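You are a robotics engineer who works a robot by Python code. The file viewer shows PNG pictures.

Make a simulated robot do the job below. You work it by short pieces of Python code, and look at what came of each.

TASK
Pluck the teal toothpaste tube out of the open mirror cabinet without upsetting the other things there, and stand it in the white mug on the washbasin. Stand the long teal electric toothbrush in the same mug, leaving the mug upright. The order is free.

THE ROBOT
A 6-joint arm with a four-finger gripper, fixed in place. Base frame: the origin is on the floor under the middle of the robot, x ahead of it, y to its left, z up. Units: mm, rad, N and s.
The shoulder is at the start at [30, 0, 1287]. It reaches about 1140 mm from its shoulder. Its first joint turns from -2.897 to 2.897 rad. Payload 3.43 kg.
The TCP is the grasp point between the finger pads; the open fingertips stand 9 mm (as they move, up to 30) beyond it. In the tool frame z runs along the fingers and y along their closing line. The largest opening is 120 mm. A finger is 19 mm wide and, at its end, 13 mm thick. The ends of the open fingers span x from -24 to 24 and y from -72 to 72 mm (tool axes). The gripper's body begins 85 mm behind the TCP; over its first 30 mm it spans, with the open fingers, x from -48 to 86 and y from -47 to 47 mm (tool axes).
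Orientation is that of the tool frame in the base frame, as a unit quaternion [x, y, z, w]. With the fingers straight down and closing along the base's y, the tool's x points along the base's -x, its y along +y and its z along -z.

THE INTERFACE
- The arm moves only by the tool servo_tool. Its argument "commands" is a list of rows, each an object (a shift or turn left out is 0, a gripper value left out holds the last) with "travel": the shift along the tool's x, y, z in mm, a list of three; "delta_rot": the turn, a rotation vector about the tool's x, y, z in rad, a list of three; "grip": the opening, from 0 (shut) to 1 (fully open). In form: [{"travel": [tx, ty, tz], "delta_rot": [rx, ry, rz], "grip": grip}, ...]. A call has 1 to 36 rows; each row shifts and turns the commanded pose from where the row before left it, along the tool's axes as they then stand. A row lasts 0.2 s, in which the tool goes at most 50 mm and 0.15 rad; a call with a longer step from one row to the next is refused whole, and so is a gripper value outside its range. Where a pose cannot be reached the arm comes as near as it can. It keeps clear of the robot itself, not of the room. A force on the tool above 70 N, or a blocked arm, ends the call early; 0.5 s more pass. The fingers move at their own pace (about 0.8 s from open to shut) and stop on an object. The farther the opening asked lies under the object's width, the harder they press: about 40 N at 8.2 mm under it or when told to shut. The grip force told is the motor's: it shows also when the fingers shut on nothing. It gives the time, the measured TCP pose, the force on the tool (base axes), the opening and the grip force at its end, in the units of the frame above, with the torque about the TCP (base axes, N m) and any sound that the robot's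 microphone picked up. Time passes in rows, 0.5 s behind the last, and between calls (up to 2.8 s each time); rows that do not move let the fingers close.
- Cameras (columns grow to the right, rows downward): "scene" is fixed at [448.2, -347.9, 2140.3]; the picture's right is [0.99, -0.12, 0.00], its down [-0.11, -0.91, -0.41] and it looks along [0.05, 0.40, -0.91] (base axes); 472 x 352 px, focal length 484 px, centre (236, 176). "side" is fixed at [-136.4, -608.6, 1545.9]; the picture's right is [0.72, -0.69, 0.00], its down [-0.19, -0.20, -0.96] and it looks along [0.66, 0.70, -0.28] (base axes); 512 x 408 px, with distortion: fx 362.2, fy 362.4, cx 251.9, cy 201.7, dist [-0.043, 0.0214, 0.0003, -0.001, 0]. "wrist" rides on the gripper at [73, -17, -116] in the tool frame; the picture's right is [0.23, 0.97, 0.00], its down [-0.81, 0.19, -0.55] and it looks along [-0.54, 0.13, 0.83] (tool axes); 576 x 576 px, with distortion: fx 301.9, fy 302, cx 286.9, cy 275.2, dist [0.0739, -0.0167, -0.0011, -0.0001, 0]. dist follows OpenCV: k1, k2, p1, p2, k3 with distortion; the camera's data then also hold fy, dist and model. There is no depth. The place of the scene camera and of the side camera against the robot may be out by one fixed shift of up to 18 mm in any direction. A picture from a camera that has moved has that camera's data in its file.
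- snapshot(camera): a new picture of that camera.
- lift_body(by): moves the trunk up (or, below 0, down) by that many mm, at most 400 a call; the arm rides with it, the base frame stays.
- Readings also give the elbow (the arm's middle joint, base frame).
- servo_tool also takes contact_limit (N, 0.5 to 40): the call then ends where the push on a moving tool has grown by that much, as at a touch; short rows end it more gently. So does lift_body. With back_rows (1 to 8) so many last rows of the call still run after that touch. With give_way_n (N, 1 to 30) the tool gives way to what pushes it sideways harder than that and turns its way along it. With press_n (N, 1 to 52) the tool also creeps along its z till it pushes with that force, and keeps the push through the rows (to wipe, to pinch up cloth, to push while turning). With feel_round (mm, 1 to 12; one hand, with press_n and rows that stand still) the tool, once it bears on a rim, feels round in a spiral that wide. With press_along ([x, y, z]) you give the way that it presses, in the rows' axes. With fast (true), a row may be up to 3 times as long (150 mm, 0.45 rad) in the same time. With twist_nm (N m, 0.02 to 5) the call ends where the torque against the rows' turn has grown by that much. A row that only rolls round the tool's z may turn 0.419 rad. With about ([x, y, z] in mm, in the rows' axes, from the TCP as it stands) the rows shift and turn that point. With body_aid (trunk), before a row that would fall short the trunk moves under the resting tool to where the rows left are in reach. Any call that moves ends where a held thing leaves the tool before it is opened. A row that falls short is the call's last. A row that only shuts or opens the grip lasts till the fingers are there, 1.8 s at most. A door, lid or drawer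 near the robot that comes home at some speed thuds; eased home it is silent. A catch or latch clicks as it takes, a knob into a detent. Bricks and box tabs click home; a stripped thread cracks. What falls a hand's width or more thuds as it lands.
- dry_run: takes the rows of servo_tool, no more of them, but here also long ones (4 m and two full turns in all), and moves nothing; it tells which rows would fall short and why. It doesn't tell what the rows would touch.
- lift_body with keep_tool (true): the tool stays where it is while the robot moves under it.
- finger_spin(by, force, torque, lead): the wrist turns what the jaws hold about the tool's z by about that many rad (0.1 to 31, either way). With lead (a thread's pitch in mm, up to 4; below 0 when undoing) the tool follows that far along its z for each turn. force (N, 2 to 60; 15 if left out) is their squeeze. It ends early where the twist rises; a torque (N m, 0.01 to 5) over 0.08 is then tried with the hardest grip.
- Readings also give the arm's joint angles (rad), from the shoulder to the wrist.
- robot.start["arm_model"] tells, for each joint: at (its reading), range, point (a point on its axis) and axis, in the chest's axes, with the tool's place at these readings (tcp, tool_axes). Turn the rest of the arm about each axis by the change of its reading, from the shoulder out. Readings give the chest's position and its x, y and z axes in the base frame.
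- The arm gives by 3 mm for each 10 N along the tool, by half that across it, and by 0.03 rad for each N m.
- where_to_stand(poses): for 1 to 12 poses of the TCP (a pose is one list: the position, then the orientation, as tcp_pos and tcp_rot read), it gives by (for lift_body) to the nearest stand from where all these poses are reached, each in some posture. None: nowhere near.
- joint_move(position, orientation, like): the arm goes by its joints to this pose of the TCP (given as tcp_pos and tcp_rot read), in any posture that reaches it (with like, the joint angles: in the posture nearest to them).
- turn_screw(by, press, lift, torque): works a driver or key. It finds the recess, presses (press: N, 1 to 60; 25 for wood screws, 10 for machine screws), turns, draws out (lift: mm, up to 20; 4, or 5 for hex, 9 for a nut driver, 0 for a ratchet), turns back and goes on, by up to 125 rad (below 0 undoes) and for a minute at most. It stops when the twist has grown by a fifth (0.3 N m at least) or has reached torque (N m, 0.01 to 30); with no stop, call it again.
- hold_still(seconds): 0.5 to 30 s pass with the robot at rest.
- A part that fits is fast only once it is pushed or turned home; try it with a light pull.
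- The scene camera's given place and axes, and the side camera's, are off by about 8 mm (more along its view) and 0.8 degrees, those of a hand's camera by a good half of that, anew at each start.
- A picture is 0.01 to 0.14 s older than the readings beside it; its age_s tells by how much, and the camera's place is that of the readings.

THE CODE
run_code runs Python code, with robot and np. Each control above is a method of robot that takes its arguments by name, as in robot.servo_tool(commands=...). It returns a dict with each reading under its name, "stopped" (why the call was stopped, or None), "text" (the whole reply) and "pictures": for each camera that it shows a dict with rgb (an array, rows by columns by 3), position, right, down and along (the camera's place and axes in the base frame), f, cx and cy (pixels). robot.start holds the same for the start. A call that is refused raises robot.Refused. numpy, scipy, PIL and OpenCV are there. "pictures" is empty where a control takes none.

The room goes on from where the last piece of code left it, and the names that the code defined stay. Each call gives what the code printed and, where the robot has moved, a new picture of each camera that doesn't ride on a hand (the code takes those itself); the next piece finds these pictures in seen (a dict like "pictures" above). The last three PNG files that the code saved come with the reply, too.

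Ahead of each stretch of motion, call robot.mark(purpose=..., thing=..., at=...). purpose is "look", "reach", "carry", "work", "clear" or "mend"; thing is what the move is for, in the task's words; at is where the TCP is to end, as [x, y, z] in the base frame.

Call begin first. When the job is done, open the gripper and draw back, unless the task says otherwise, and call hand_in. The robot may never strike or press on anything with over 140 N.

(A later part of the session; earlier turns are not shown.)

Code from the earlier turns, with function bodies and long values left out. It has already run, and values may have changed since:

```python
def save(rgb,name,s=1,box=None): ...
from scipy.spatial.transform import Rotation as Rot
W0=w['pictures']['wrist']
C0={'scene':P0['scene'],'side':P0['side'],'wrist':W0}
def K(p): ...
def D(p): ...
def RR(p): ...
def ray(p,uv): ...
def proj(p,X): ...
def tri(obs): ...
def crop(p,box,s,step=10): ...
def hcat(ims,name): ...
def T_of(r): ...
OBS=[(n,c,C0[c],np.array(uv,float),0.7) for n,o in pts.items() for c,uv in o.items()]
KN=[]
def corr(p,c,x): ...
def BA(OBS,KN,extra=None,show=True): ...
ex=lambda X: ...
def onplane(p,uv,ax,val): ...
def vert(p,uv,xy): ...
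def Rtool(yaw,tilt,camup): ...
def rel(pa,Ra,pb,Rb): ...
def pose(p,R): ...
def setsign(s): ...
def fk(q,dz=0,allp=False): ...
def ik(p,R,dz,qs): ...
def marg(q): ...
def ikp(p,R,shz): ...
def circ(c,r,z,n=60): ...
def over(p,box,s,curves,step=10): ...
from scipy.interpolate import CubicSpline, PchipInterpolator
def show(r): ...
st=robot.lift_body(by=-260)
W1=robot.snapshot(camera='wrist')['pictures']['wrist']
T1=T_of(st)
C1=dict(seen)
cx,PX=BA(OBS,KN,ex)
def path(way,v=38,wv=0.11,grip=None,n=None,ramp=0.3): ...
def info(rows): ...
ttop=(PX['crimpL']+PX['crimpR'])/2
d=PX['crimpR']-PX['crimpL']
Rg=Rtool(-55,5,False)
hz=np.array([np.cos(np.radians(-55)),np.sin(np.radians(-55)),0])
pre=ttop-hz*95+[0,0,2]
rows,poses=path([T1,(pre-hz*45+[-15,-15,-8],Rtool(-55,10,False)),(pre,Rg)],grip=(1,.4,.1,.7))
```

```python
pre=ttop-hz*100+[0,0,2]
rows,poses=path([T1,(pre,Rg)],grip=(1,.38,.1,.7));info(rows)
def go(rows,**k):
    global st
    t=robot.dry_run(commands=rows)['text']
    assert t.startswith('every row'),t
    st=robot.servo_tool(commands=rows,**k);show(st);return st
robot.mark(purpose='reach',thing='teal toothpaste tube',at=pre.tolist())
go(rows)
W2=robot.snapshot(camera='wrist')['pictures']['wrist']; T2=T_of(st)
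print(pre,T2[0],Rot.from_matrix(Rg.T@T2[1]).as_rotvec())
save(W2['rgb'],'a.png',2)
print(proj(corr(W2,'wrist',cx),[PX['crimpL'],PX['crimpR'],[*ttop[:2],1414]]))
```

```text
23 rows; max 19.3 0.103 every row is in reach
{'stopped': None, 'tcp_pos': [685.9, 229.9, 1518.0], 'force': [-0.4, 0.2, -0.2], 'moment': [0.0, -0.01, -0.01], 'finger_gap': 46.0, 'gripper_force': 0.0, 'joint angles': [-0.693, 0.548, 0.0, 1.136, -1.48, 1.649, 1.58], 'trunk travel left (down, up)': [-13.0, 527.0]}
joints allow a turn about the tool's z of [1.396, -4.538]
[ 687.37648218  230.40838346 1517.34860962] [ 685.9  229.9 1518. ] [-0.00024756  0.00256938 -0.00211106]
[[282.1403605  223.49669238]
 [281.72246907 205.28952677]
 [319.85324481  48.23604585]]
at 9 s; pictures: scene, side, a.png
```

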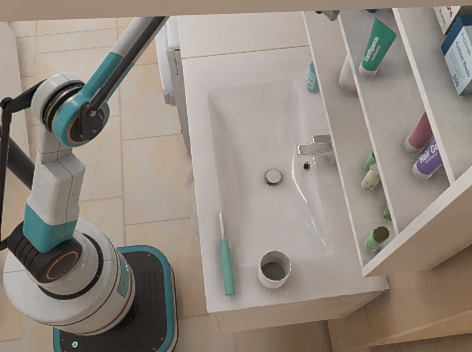

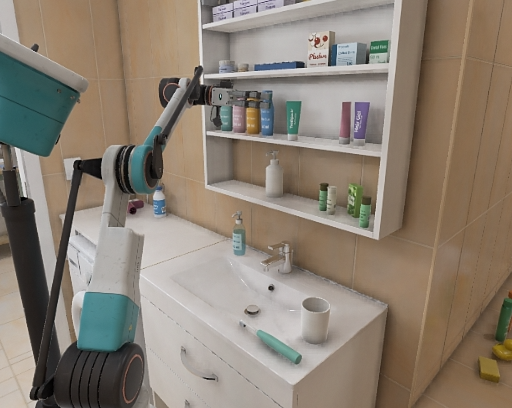

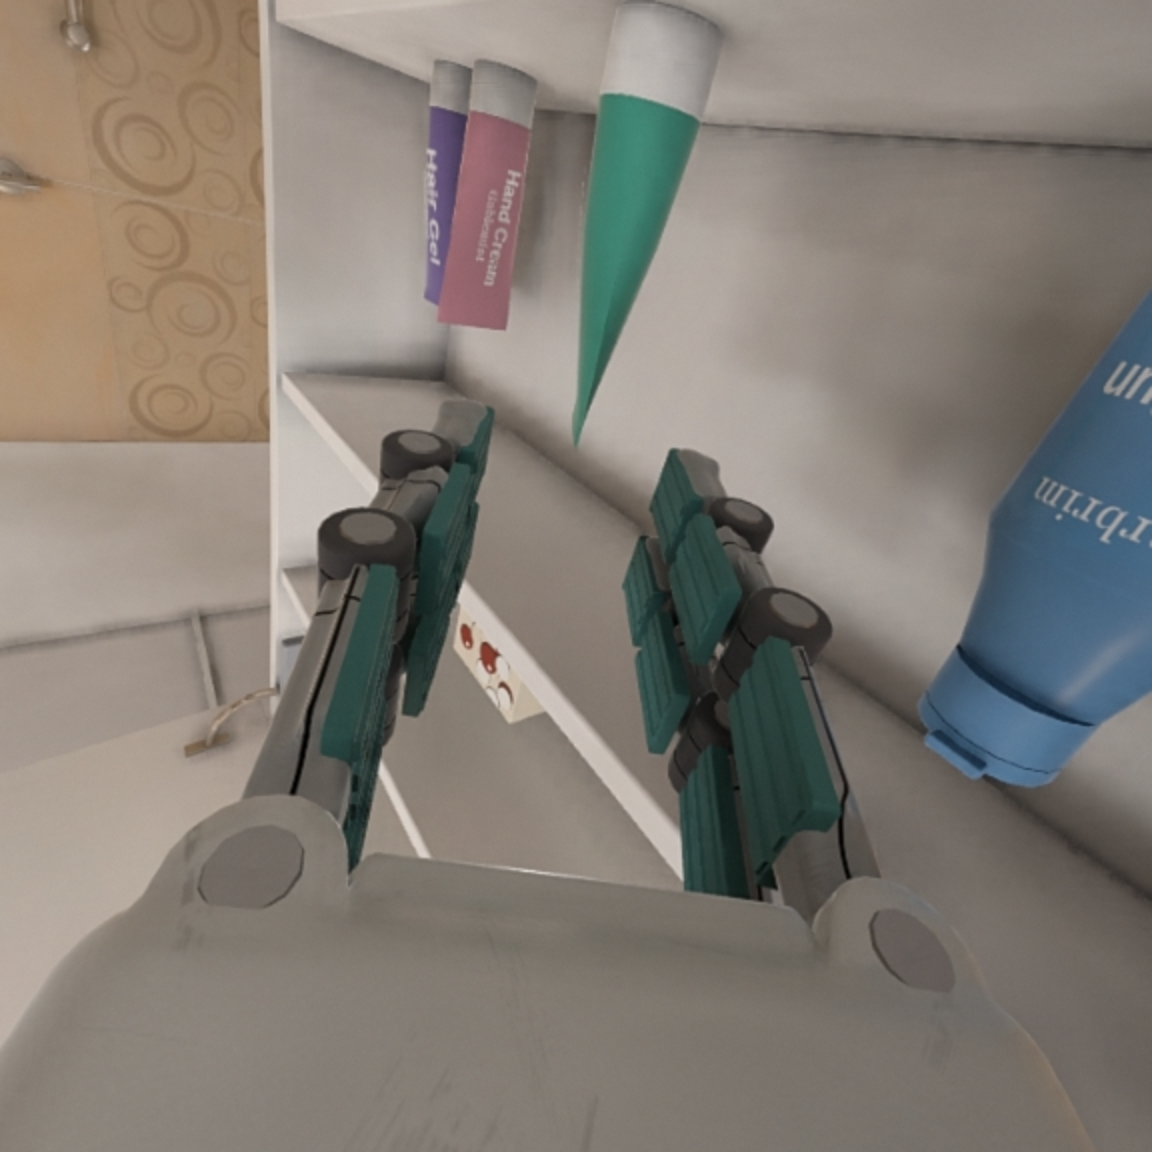

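```python
C2=dict(seen)
hcat([crop(W2,(270,0,375,235),5),crop(W2,(210,180,370,340),6)],'a.png')
crop(C2['side'],(190,60,320,150),10).save('b.png')
```

```text
at 9 s; pictures: a.png, b.png
```

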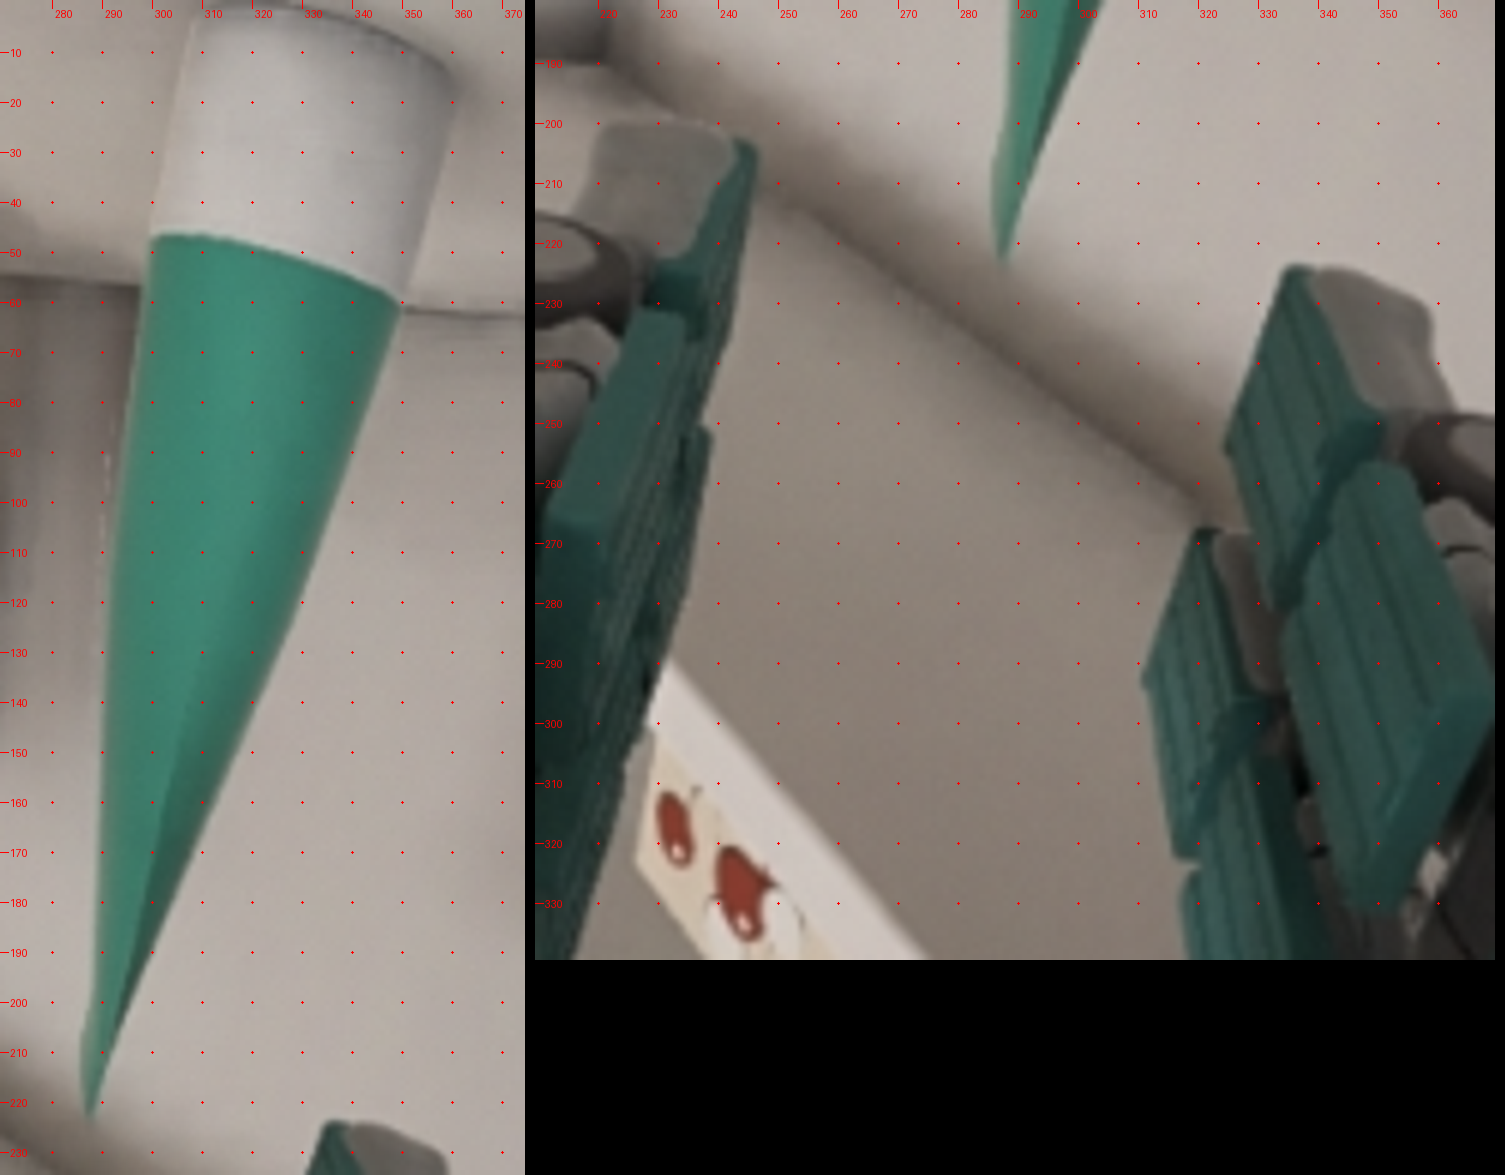

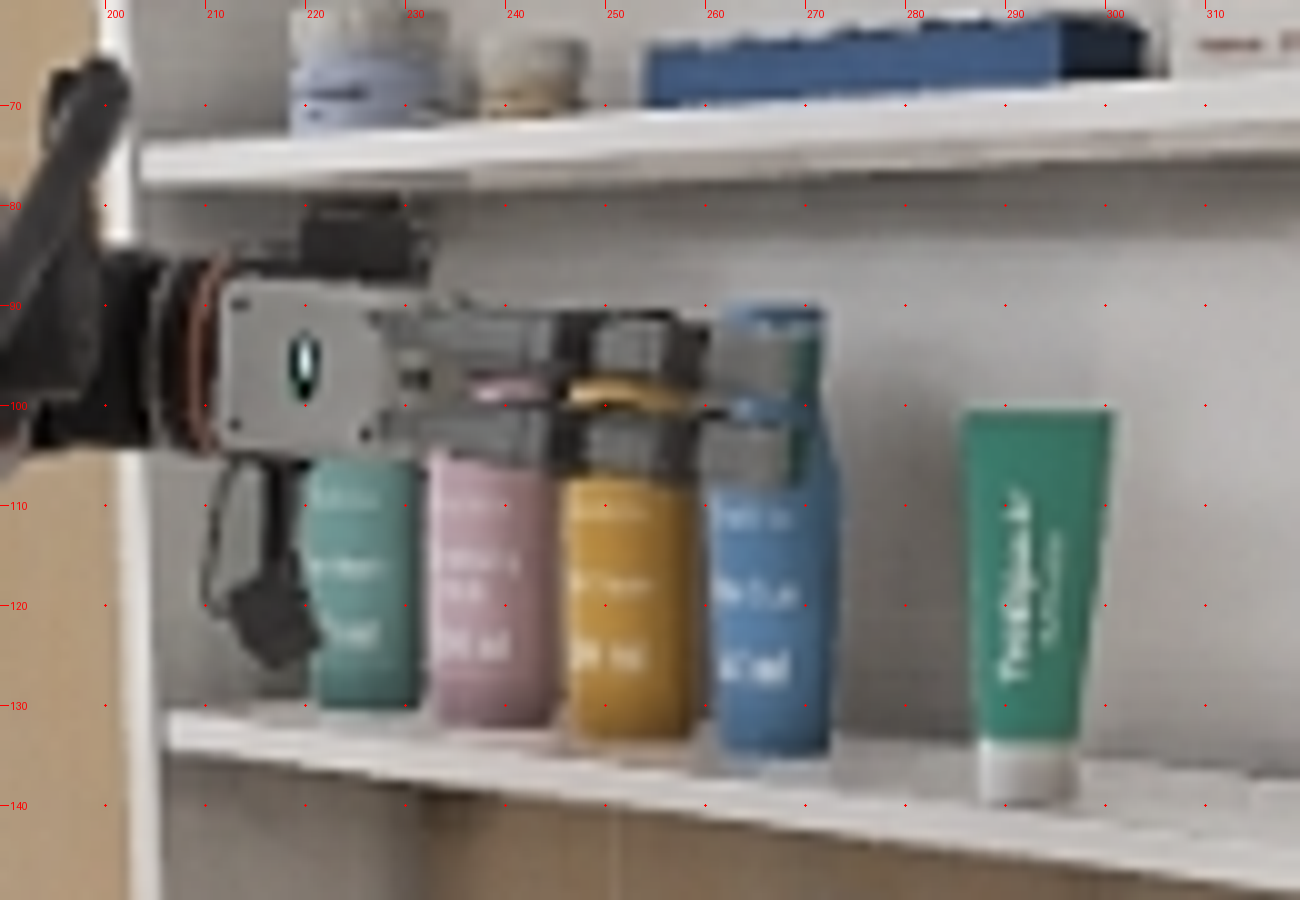

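```python
OBS+= [('crimpL','wrist',W2,np.array((287.4,223.3)),.7),('crimpR','wrist',W2,np.array((286.7,206.5)),1.5)]
OBS+= [('captop','wrist',W2,np.array((324.6,54)),1.0),('captop','side',C0['side'],np.array((292.2,133.2)),.7),('captop','wrist',W0,np.array((283.8,361.5)),1.5)]
cx,PX=BA(OBS,KN,ex)
Wc2=corr(W2,'wrist',cx)
def intool(T,X): return (np.array(X)-T[0])@T[1]
def toolplane(T,p,uv,ax,val):
    o,d=ray(p,np.array(uv,float));o=intool(T,o);d=d@T[1];return (o+d*(val-o[ax])/d[ax]).round(1)
print('tips',toolplane(T2,Wc2,(334,223.5),0,24),toolplane(T2,Wc2,(247,203),0,24),toolplane(T2,Wc2,(310.5,293),0,-24),toolplane(T2,Wc2,(345,248),0,24))
for n in ('crimpL','crimpR','captop'): print(n,intool(T2,PX[n]).round(1))
ttop=(PX['crimpL']+PX['crimpR'])/2
print('base',vert(Wc2,(307.5,3),ttop[:2]),vert(Wc2,(362,17),ttop[:2]))
print('shelf corner',tri([(Wc2,np.array((141.5,186))),(corr(C0['side'],'side',cx),np.array((387.5,71)))]))
```

```text
cost 17.397237716963712 158
[[-1.1875  2.4005 -3.6247  0.0088 -0.0009  0.0016]
 [-1.9045  1.4231  2.5761  0.0083  0.0061 -0.0028]
 [ 4.4797 -6.1236 -7.374   0.0022  0.0011  0.0022]] [-6.7 -2.3 -3.9]
butt [ 451.9 -142.   902.3] [1.6 1.6 3.1] [(0.3, 0.2), (0.3, -0.3), (-0.2, -0.3), (0.4, -0.2)]
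cabBR [ 721.9 -184.3 1158.6] [2.3 2.  2.9] [(0.0, 0.0), (-0.0, -0.0)]
captop [ 747.3  150.5 1415.5] [1.6 1.6 0.9] [(-0.1, -0.2), (0.1, -0.3), (0.4, 0.9)]
cornerBR [ 859.9 -173.2  889.1] [3.  2.4 3.5] [(0.3, -0.3), (0.3, 0.3), (0.1, -0.4)]
cornerFL [387.2 606.8 886.4] [2.3 4.  3.4] [(-0.8, -0.1), (0.6, 0.4), (-0.7, -0.3)]
cornerFR [ 391.2 -175.7  885.6] [1.6 1.7 3. ] [(-0.2, -0.5), (-0.0, -0.2), (-0.1, -0.3), (-0.3, 0.3)]
crimpL [ 734.5  169.2 1514.4] [0.9 1.1 0.8] [(-0.0, -0.0), (0.4, 0.2), (0.2, 0.3), (-0.1, 0.1)]
crimpR [ 761.   131.4 1514.5] [1.1 1.2 0.8] [(0.3, 0.2), (-0.3, 0.4), (0.3, 0.2), (-0.6, -1.3)]
mugrim [ 565.9 -102.5  990. ] [1.7 1.5 2.8] [(-0.0, 0.0), (-0.1, 0.0), (-0.2, 0.0), (0.1, 0.0)]
neck [451.1   3.4 905.4] [1.6 1.5 3.4] [(0.1, 0.6), (-0.1, -0.3), (-0.1, -0.1), (0.3, 0.1)]
overflow [717.3 208.1 850.8] [3.  2.4 4.8] [(-0.1, 0.4), (0.1, -0.1), (0.2, 0.1), (0.2, 0.1)]
plug [624.  208.4 806. ] [2.6 2.4 5. ] [(-0.0, -0.0), (0.1, 0.0), (0.1, -0.2), (-0.0, 0.1)]
tip [450.1  79.3 902.7] [1.6 1.6 3.7] [(-0.4, -0.2), (-0.2, 0.1), (-0.3, 0.7), (-0.1, -0.2)]
[(1.2, -0.7), (-0.2, -0.6), (-1.0, 1.2), (-1.0, 0.6), (1.1, -1.4), (0.6, -2.4), (1.3, 0.8), (0.6, -0.5), (0.5, -0.3), (0.3, -0.1), (-1.5, -0.3), (-0.4, -0.2), (-1.0, -0.2), (-1.0, 0.1), (0.9, 0.4), (0.7, 0.1), (-0.3, 0.6), (0.3, 0.3), (0.0, -0.3), (0.2, -0.1)]
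tips [24.  23.4 26.9] [ 24.  -22.4  27.9] [-24.   24.5  29.2] [24.  25.1  1. ]
crimpL [-3.4  5.  77.6]
crimpR [ -7.7   5.  123.5]
captop [ 93.1   4.9 109. ]
base [ 734.75084673  140.84800471 1396.5295174 ] [ 758.82840829  161.0634212  1395.65084365]
shelf corner (array([ 726.24355195, -162.5311588 , 1592.7920203 ]), [array([ 0.3, -2.2]), array([-0.3, -1.4])])
at 9 s; pictures: none, as the robot has not moved
```

```python
gp=np.array([747.5,150.3,1493.0])-Rg@np.array([24,0,14]);print(gp)
rows,poses=path([T2,(gp-hz*42,Rg),(gp,Rg)],v=16,grip=(.38,.25,.4,1))
rows+=[dict(grip=.17),dict(grip=.1),dict(grip=.015),dict(),dict()]
info(rows)
robot.mark(purpose='reach',thing='teal toothpaste tube',at=gp.tolist())
go(rows)
W3=robot.snapshot(camera='wrist')['pictures']['wrist']; T3=T_of(st)
save(W3['rgb'],'a.png',2)
crop(robot.snapshot(camera='side')['pictures']['side'],(210,60,340,150),9).save('b.png')
```

```text
[ 740.70025826  160.01103761 1518.12885315]
Traceback (most recent call last):
  File "code18", line 5, in <module>
    info(rows)
    ~~~~^^^^^^
  File "code14", line 20, in info
    def info(rows): print(len(rows),'rows; max',round(max(np.linalg.norm(r['travel']) for r in rows),1),round(max(np.linalg.norm(r['delta_rot']) for r in rows),3),robot.dry_run(commands=rows)['text'])
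                                                      ~~~^^^^^^^^^^^^^^^^^^^^^^^^^^^^^^^^^^^^^^^^^^^
  File "code14", line 20, in <genexpr>
    def info(rows): print(len(rows),'rows; max',round(max(np.linalg.norm(r['travel']) for r in rows),1),round(max(np.linalg.norm(r['delta_rot']) for r in rows),3),robot.dry_run(commands=rows)['text'])
                                                                         ~^^^^^^^^^^
KeyError: 'travel'
at 9 s; pictures: none, as the robot has not moved
```

```python
def still(g=None):
    r=dict(travel=[0,0,0],delta_rot=[0,0,0])
    if g is not None:r['grip']=g
    return r
rows,poses=path([T2,(gp-hz*42,Rg),(gp,Rg)],v=16,grip=(.38,.25,.4,1))
rows+=[still(.15),still(.015),still()]
info(rows)
robot.mark(purpose='reach',thing='teal toothpaste tube',at=gp.tolist())
go(rows)
W3=robot.snapshot(camera='wrist')['pictures']['wrist']; T3=T_of(st)
save(W3['rgb'],'a.png',2)
crop(robot.snapshot(camera='side')['pictures']['side'],(210,60,340,150),9).save('b.png')
```

```text
11 rows; max 15.4 0.001 every row is in reach
{'stopped': None, 'tcp_pos': [741.9, 159.6, 1520.1], 'force': [-0.5, -0.4, 2.2], 'moment': [0.09, 0.01, 0.0], 'finger_gap': 9.5, 'gripper_force': 40.0, 'joint angles': [-0.559, 0.56, 0.0, 1.126, -1.484, 1.511, 1.574], 'trunk travel left (down, up)': [-13.0, 527.0]}
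mean force [-0.21, 0.27, 0.52]
joints allow a turn about the tool's z of [1.396, -4.538]
at 13 s; pictures: scene, side, a.png, b.png
```

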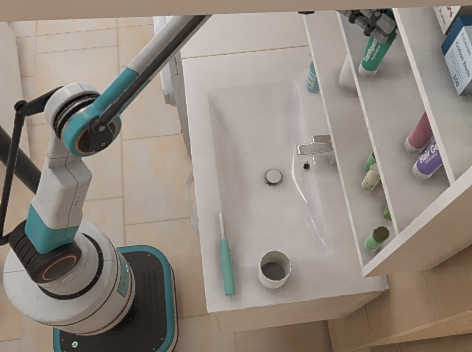

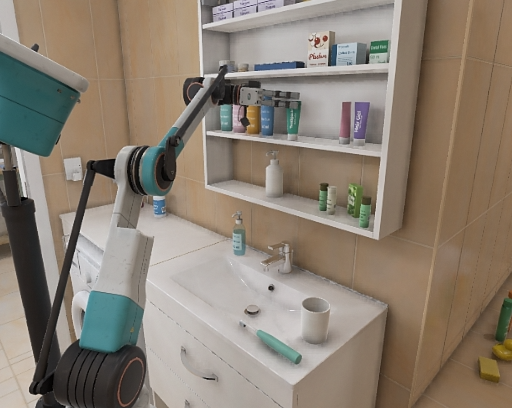

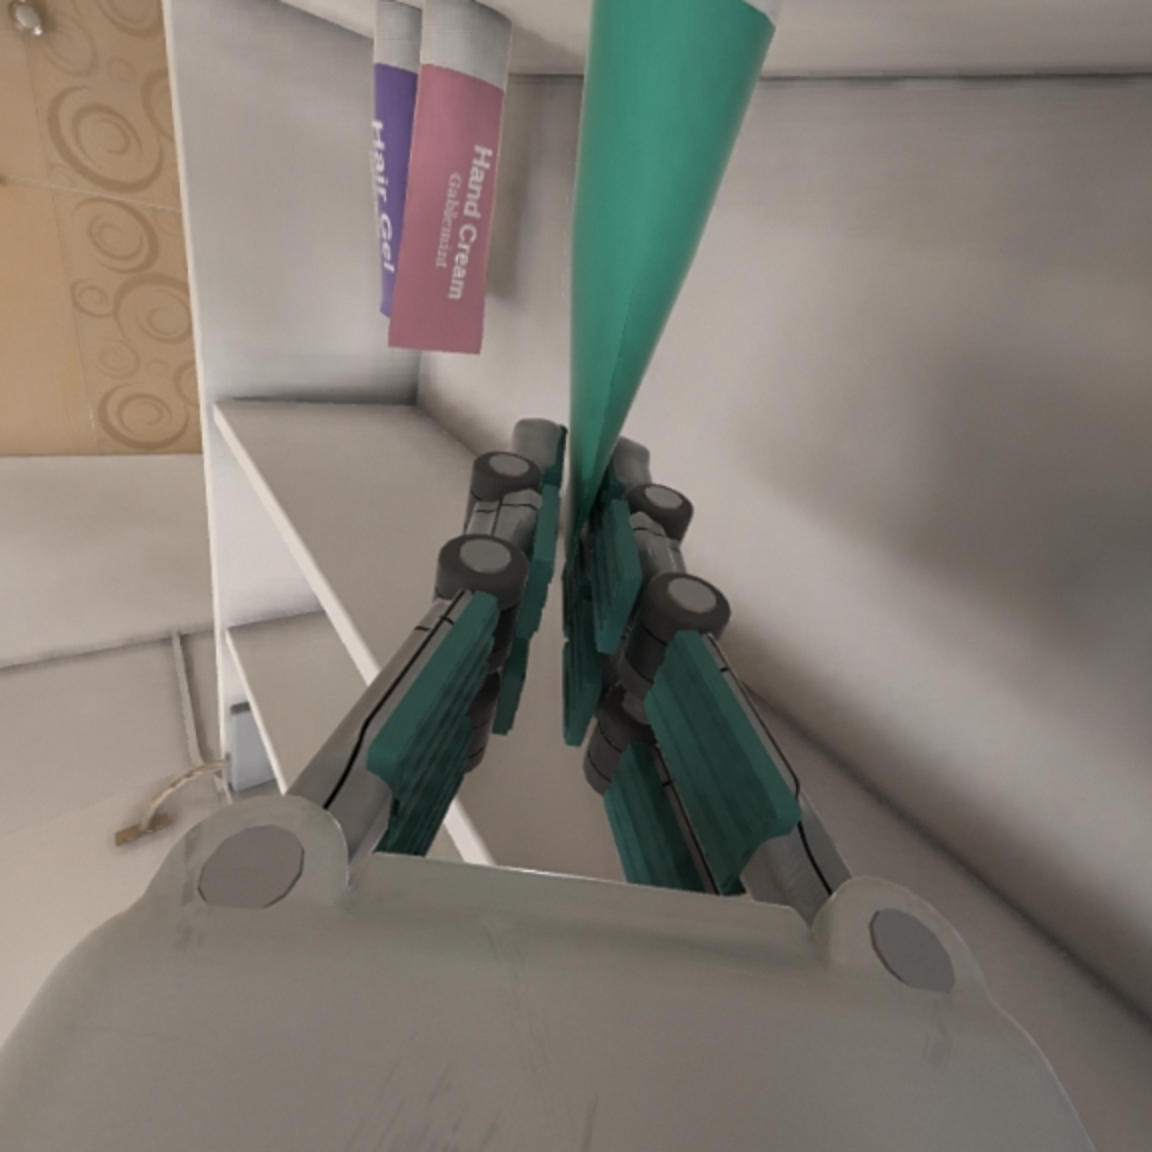

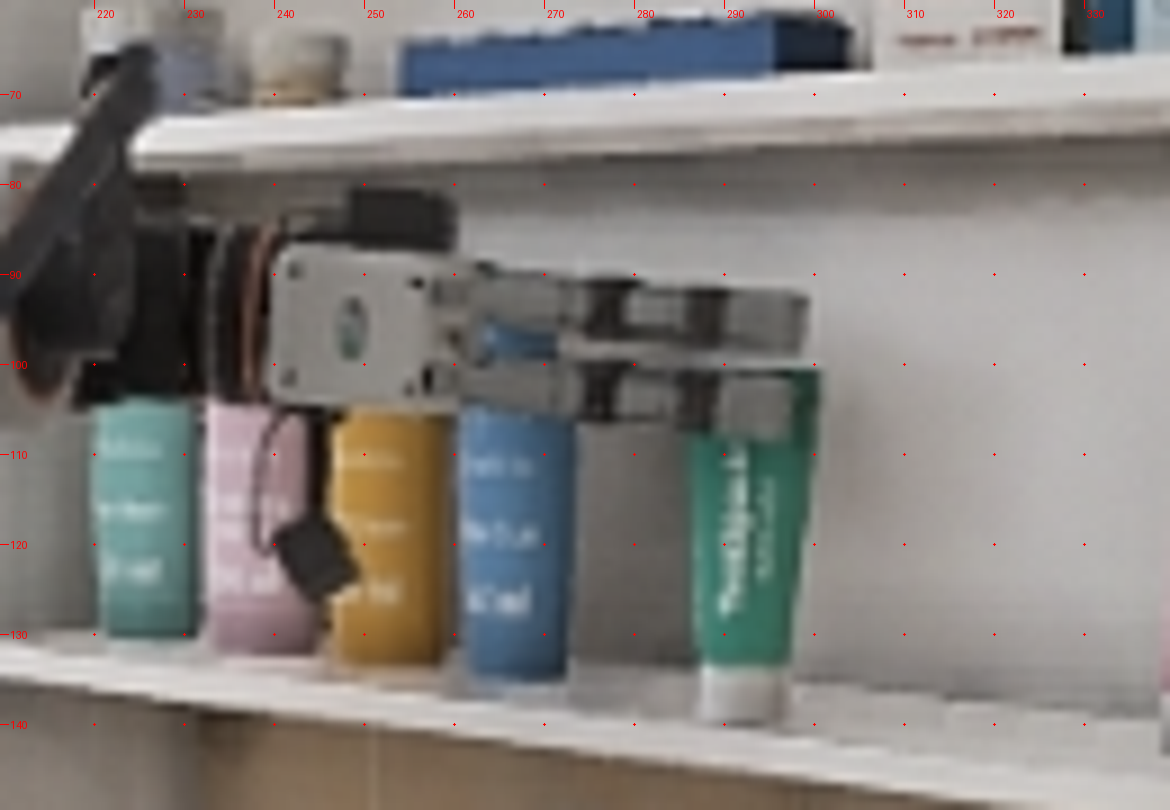

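```python
s_=robot.snapshot(camera='wrist');print(s_['text'])
up=T3[0]+[-3,0,12]
rows,poses=path([T3,(up,Rg)],n=3)
robot.mark(purpose='carry',thing='teal toothpaste tube',at=up.tolist())
go(rows)
W4=robot.snapshot(camera='wrist')['pictures']['wrist']; T4=T_of(st)
hcat([crop(W3,(230,0,410,300),4,20),crop(W4,(230,0,410,300),4,20)],'a.png')
crop(robot.snapshot(camera='side')['pictures']['side'],(210,60,340,150),9).save('b.png')
```

```text
taken
{'stopped': None, 'tcp_pos': [738.7, 157.9, 1531.9], 'force': [0.6, -1.3, 0.1], 'moment': [-0.01, 0.0, -0.02], 'finger_gap': 9.5, 'gripper_force': 39.8, 'joint angles': [-0.56, 0.585, 0.0, 1.073, -1.484, 1.522, 1.573], 'trunk travel left (down, up)': [-13.0, 527.0]}
joints allow a turn about the tool's z of [1.396, -4.538]
at 14 s; pictures: scene, side, a.png, b.png
```

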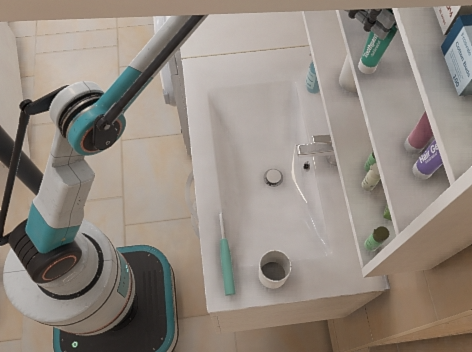

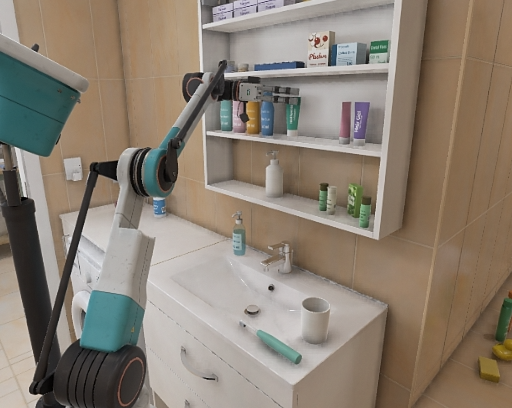

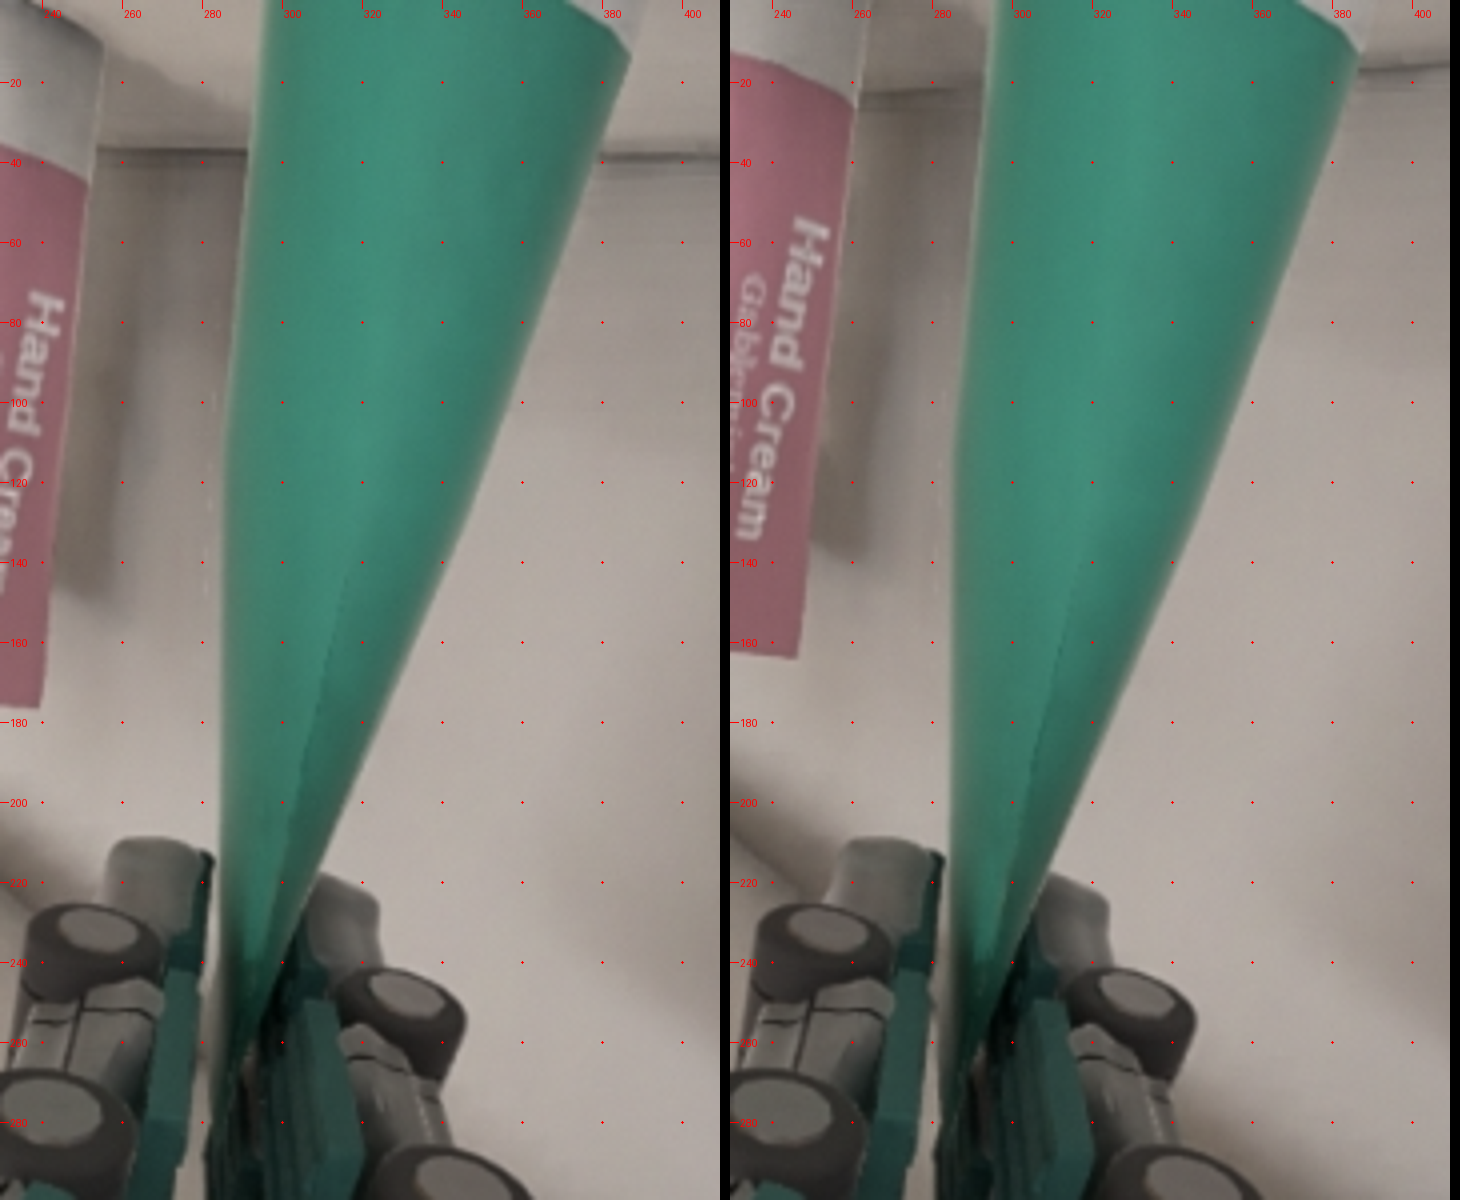

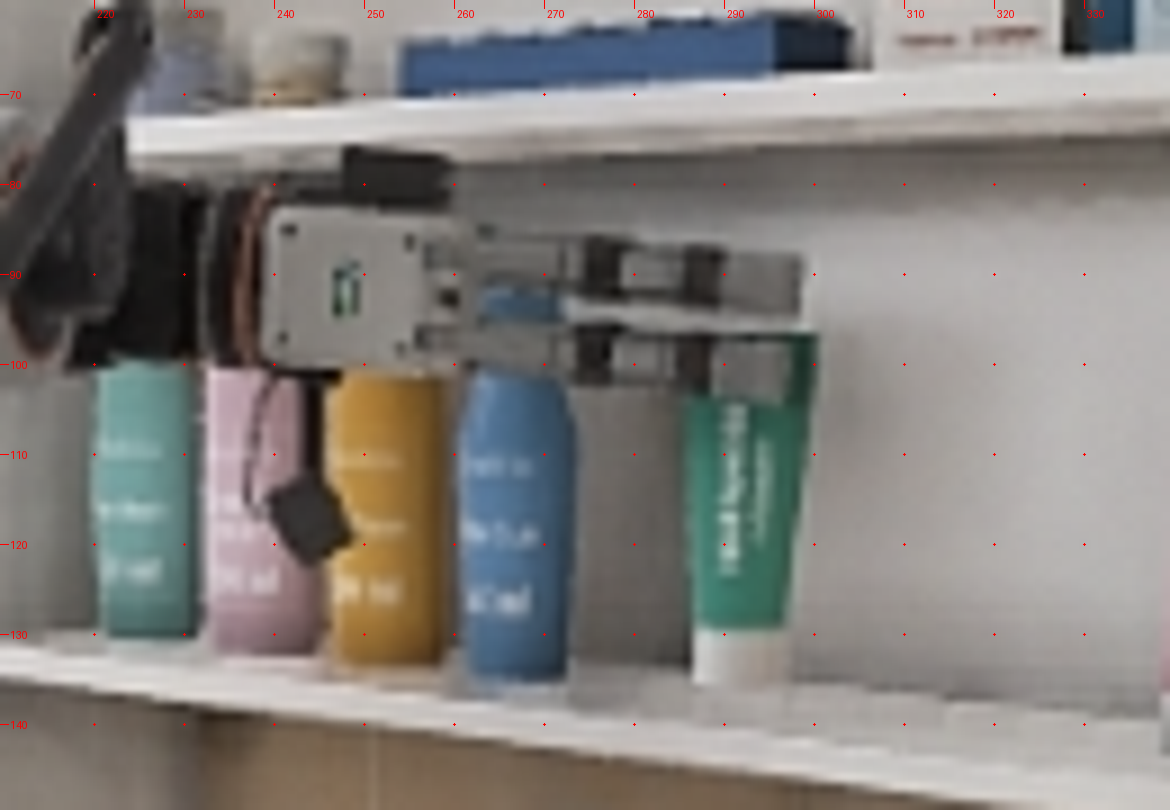

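```python
mug=PX['mugrim'].copy(); u35=np.array([np.cos(np.radians(35)),np.sin(np.radians(35)),0])
toff=np.array([5.6,-9.3,-124.])
ab=mug+11*u35+[0,0,18]-toff;print(ab)
rows,poses=path([T4,(np.array([675,150,1533]),Rg),(np.array([610,60,1440]),Rg),(ab+[2,8,85],Rg),(ab,Rg)],v=36);info(rows)
print(np.array([p for p,R in poses]).round(0).tolist())
robot.mark(purpose='carry',thing='teal toothpaste tube',at=ab.tolist())
go(rows)
W5=robot.snapshot(camera='wrist')['pictures']['wrist']; T5=T_of(st)
def snapc(c): return corr(robot.snapshot(camera=c)['pictures'][c],c,cx)
Sc=snapc('scene');S=snapc('side')
tb=T5[0]+toff
cur=[(circ(mug,38,990),'blue'),(circ(tb,15.7,tb[2],20),'yellow'),(circ(tb,15.7,tb[2]+19.5,20),'orange')]
hcat([over(Sc,(235,205,315,300),9,cur),over(S,(270,225,350,350),9,cur)],'a.png')
save(W5['rgb'],'b.png',1.5)
```

```text
[ 569.31103549  -86.84351105 1132.0142368 ]
23 rows; max 40.0 0.001 every row is in reach
[[739.0, 158.0, 1532.0], [733.0, 158.0, 1532.0], [723.0, 157.0, 1532.0], [707.0, 156.0, 1533.0], [689.0, 153.0, 1533.0], [672.0, 149.0, 1533.0], [655.0, 138.0, 1525.0], [639.0, 118.0, 1506.0], [624.0, 93.0, 1478.0], [613.0, 68.0, 1450.0], [605.0, 48.0, 1425.0], [598.0, 27.0, 1399.0], [592.0, 5.0, 1373.0], [586.0, -17.0, 1345.0], [581.0, -37.0, 1316.0], [577.0, -54.0, 1287.0], [574.0, -68.0, 1256.0], [572.0, -77.0, 1227.0], [571.0, -81.0, 1202.0], [570.0, -84.0, 1179.0], [570.0, -86.0, 1161.0], [569.0, -87.0, 1146.0], [569.0, -87.0, 1137.0], [569.0, -87.0, 1132.0]]
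{'stopped': None, 'tcp_pos': [568.8, -87.3, 1131.6], 'force': [0.1, -0.1, -1.3], 'moment': [0.02, -0.01, -0.01], 'finger_gap': 9.5, 'gripper_force': 40.0, 'joint angles': [-0.272, 0.129, 0.0, 2.402, -1.477, 1.232, 1.536], 'trunk travel left (down, up)': [-13.0, 527.0]}
joints allow a turn about the tool's z of [1.396, -4.538]
at 19 s; pictures: scene, side, a.png, b.png
```

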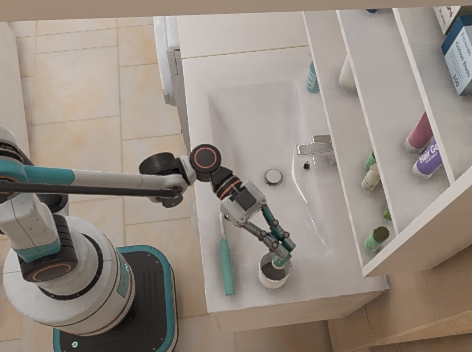

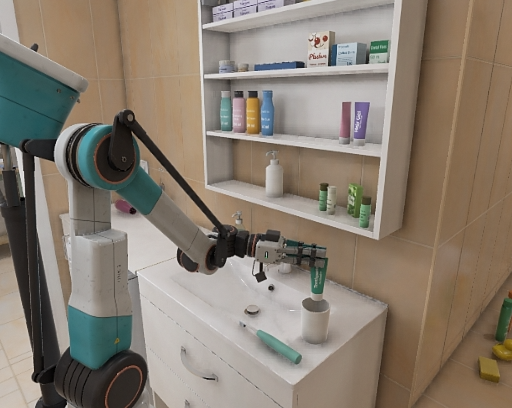

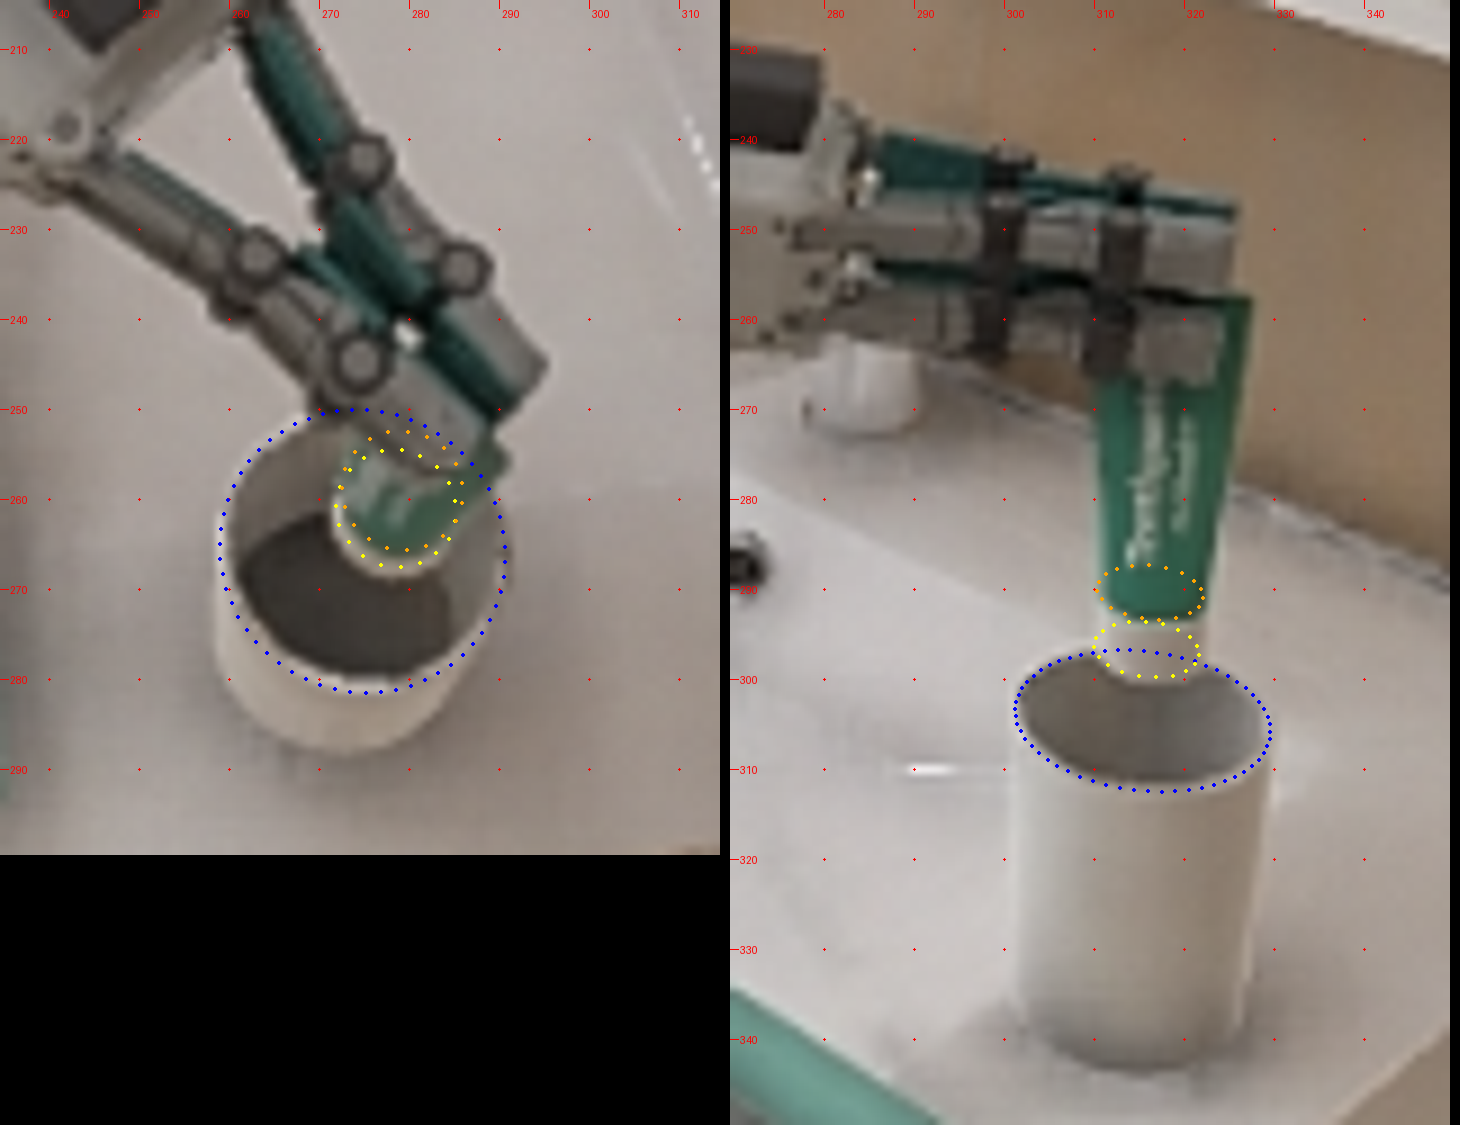

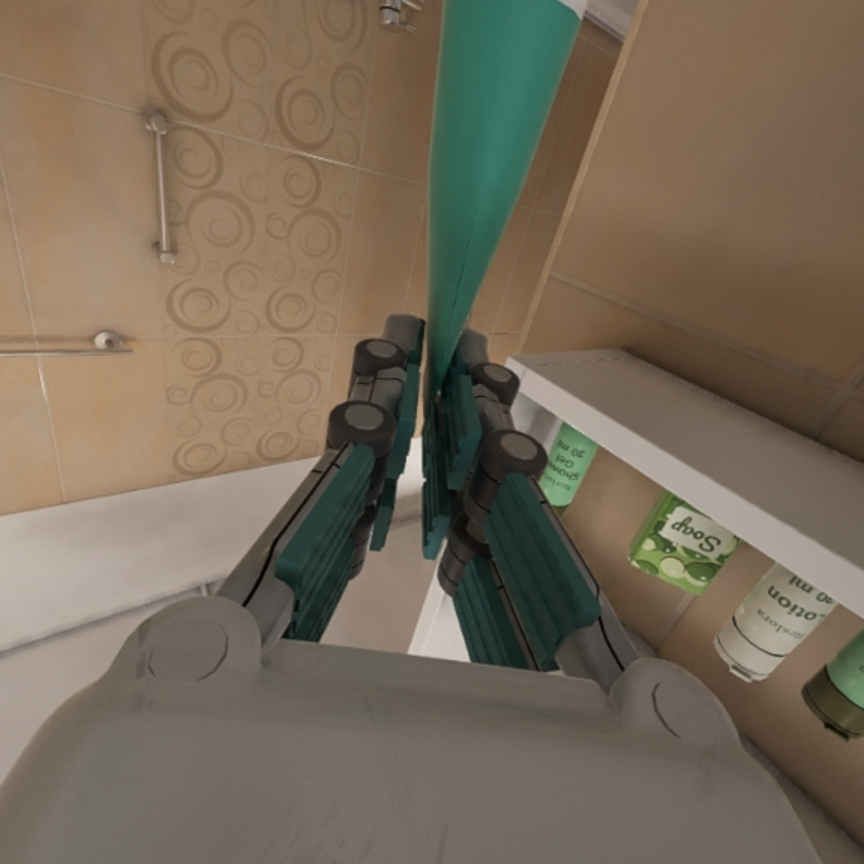

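```python
lo=np.array([T5[0][0]+3.2,T5[0][1]+4,1029.])
robot.mark(purpose='carry',thing='teal toothpaste tube',at=[lo[0],lo[1],1017])
rows,_=path([T5,(lo,Rg)],v=20);info(rows)
go(rows)
T=T_of(st)
rows,_=path([T,(lo-[0,0,13],Rg)],n=6,ramp=.1)
go(rows,contact_limit=2.5)
T6=T_of(st);W6=robot.snapshot(camera='wrist')['pictures']['wrist']
Sc=snapc('scene');S=snapc('side')
cur=[(circ(mug,38,990),'blue')]
hcat([over(Sc,(235,215,315,300),9,cur),over(S,(270,265,350,350),9,cur)],'a.png')
save(W6['rgb'],'b.png',2)
```

```text
8 rows; max 17.8 0.001 every row is in reach
{'stopped': None, 'tcp_pos': [571.0, -82.6, 1031.2], 'force': [-0.4, -0.2, 0.5], 'moment': [0.02, -0.02, 0.0], 'finger_gap': 9.5, 'gripper_force': 39.6, 'joint angles': [-0.279, 0.412, 0.0, 2.747, -1.484, 1.237, 1.55], 'trunk travel left (down, up)': [-13.0, 527.0]}
joints allow a turn about the tool's z of [1.396, -4.538]
{'stopped': "stopped in row 6: the force on the tool changed by as much as was asked; the commanded pose now lies on the row's line, as far along as the tool got", 'tcp_pos': [571.0, -82.2, 1016.4], 'force': [1.0, 0.3, 1.1], 'moment': [-0.03, -0.1, -0.01], 'finger_gap': 9.5, 'gripper_force': 40.1, 'joint angles': [-0.279, 0.454, 0.0, 2.787, -1.482, 1.237, 1.543], 'trunk travel left (down, up)': [-13.0, 527.0]}
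joints allow a turn about the tool's z of [1.396, -4.538]
stopped in row 6 the force on the tool changed by as much as was asked; the commanded pose now lies on the row's line, as far along as the tool got
at 22 s; pictures: scene, side, a.png, b.png
```

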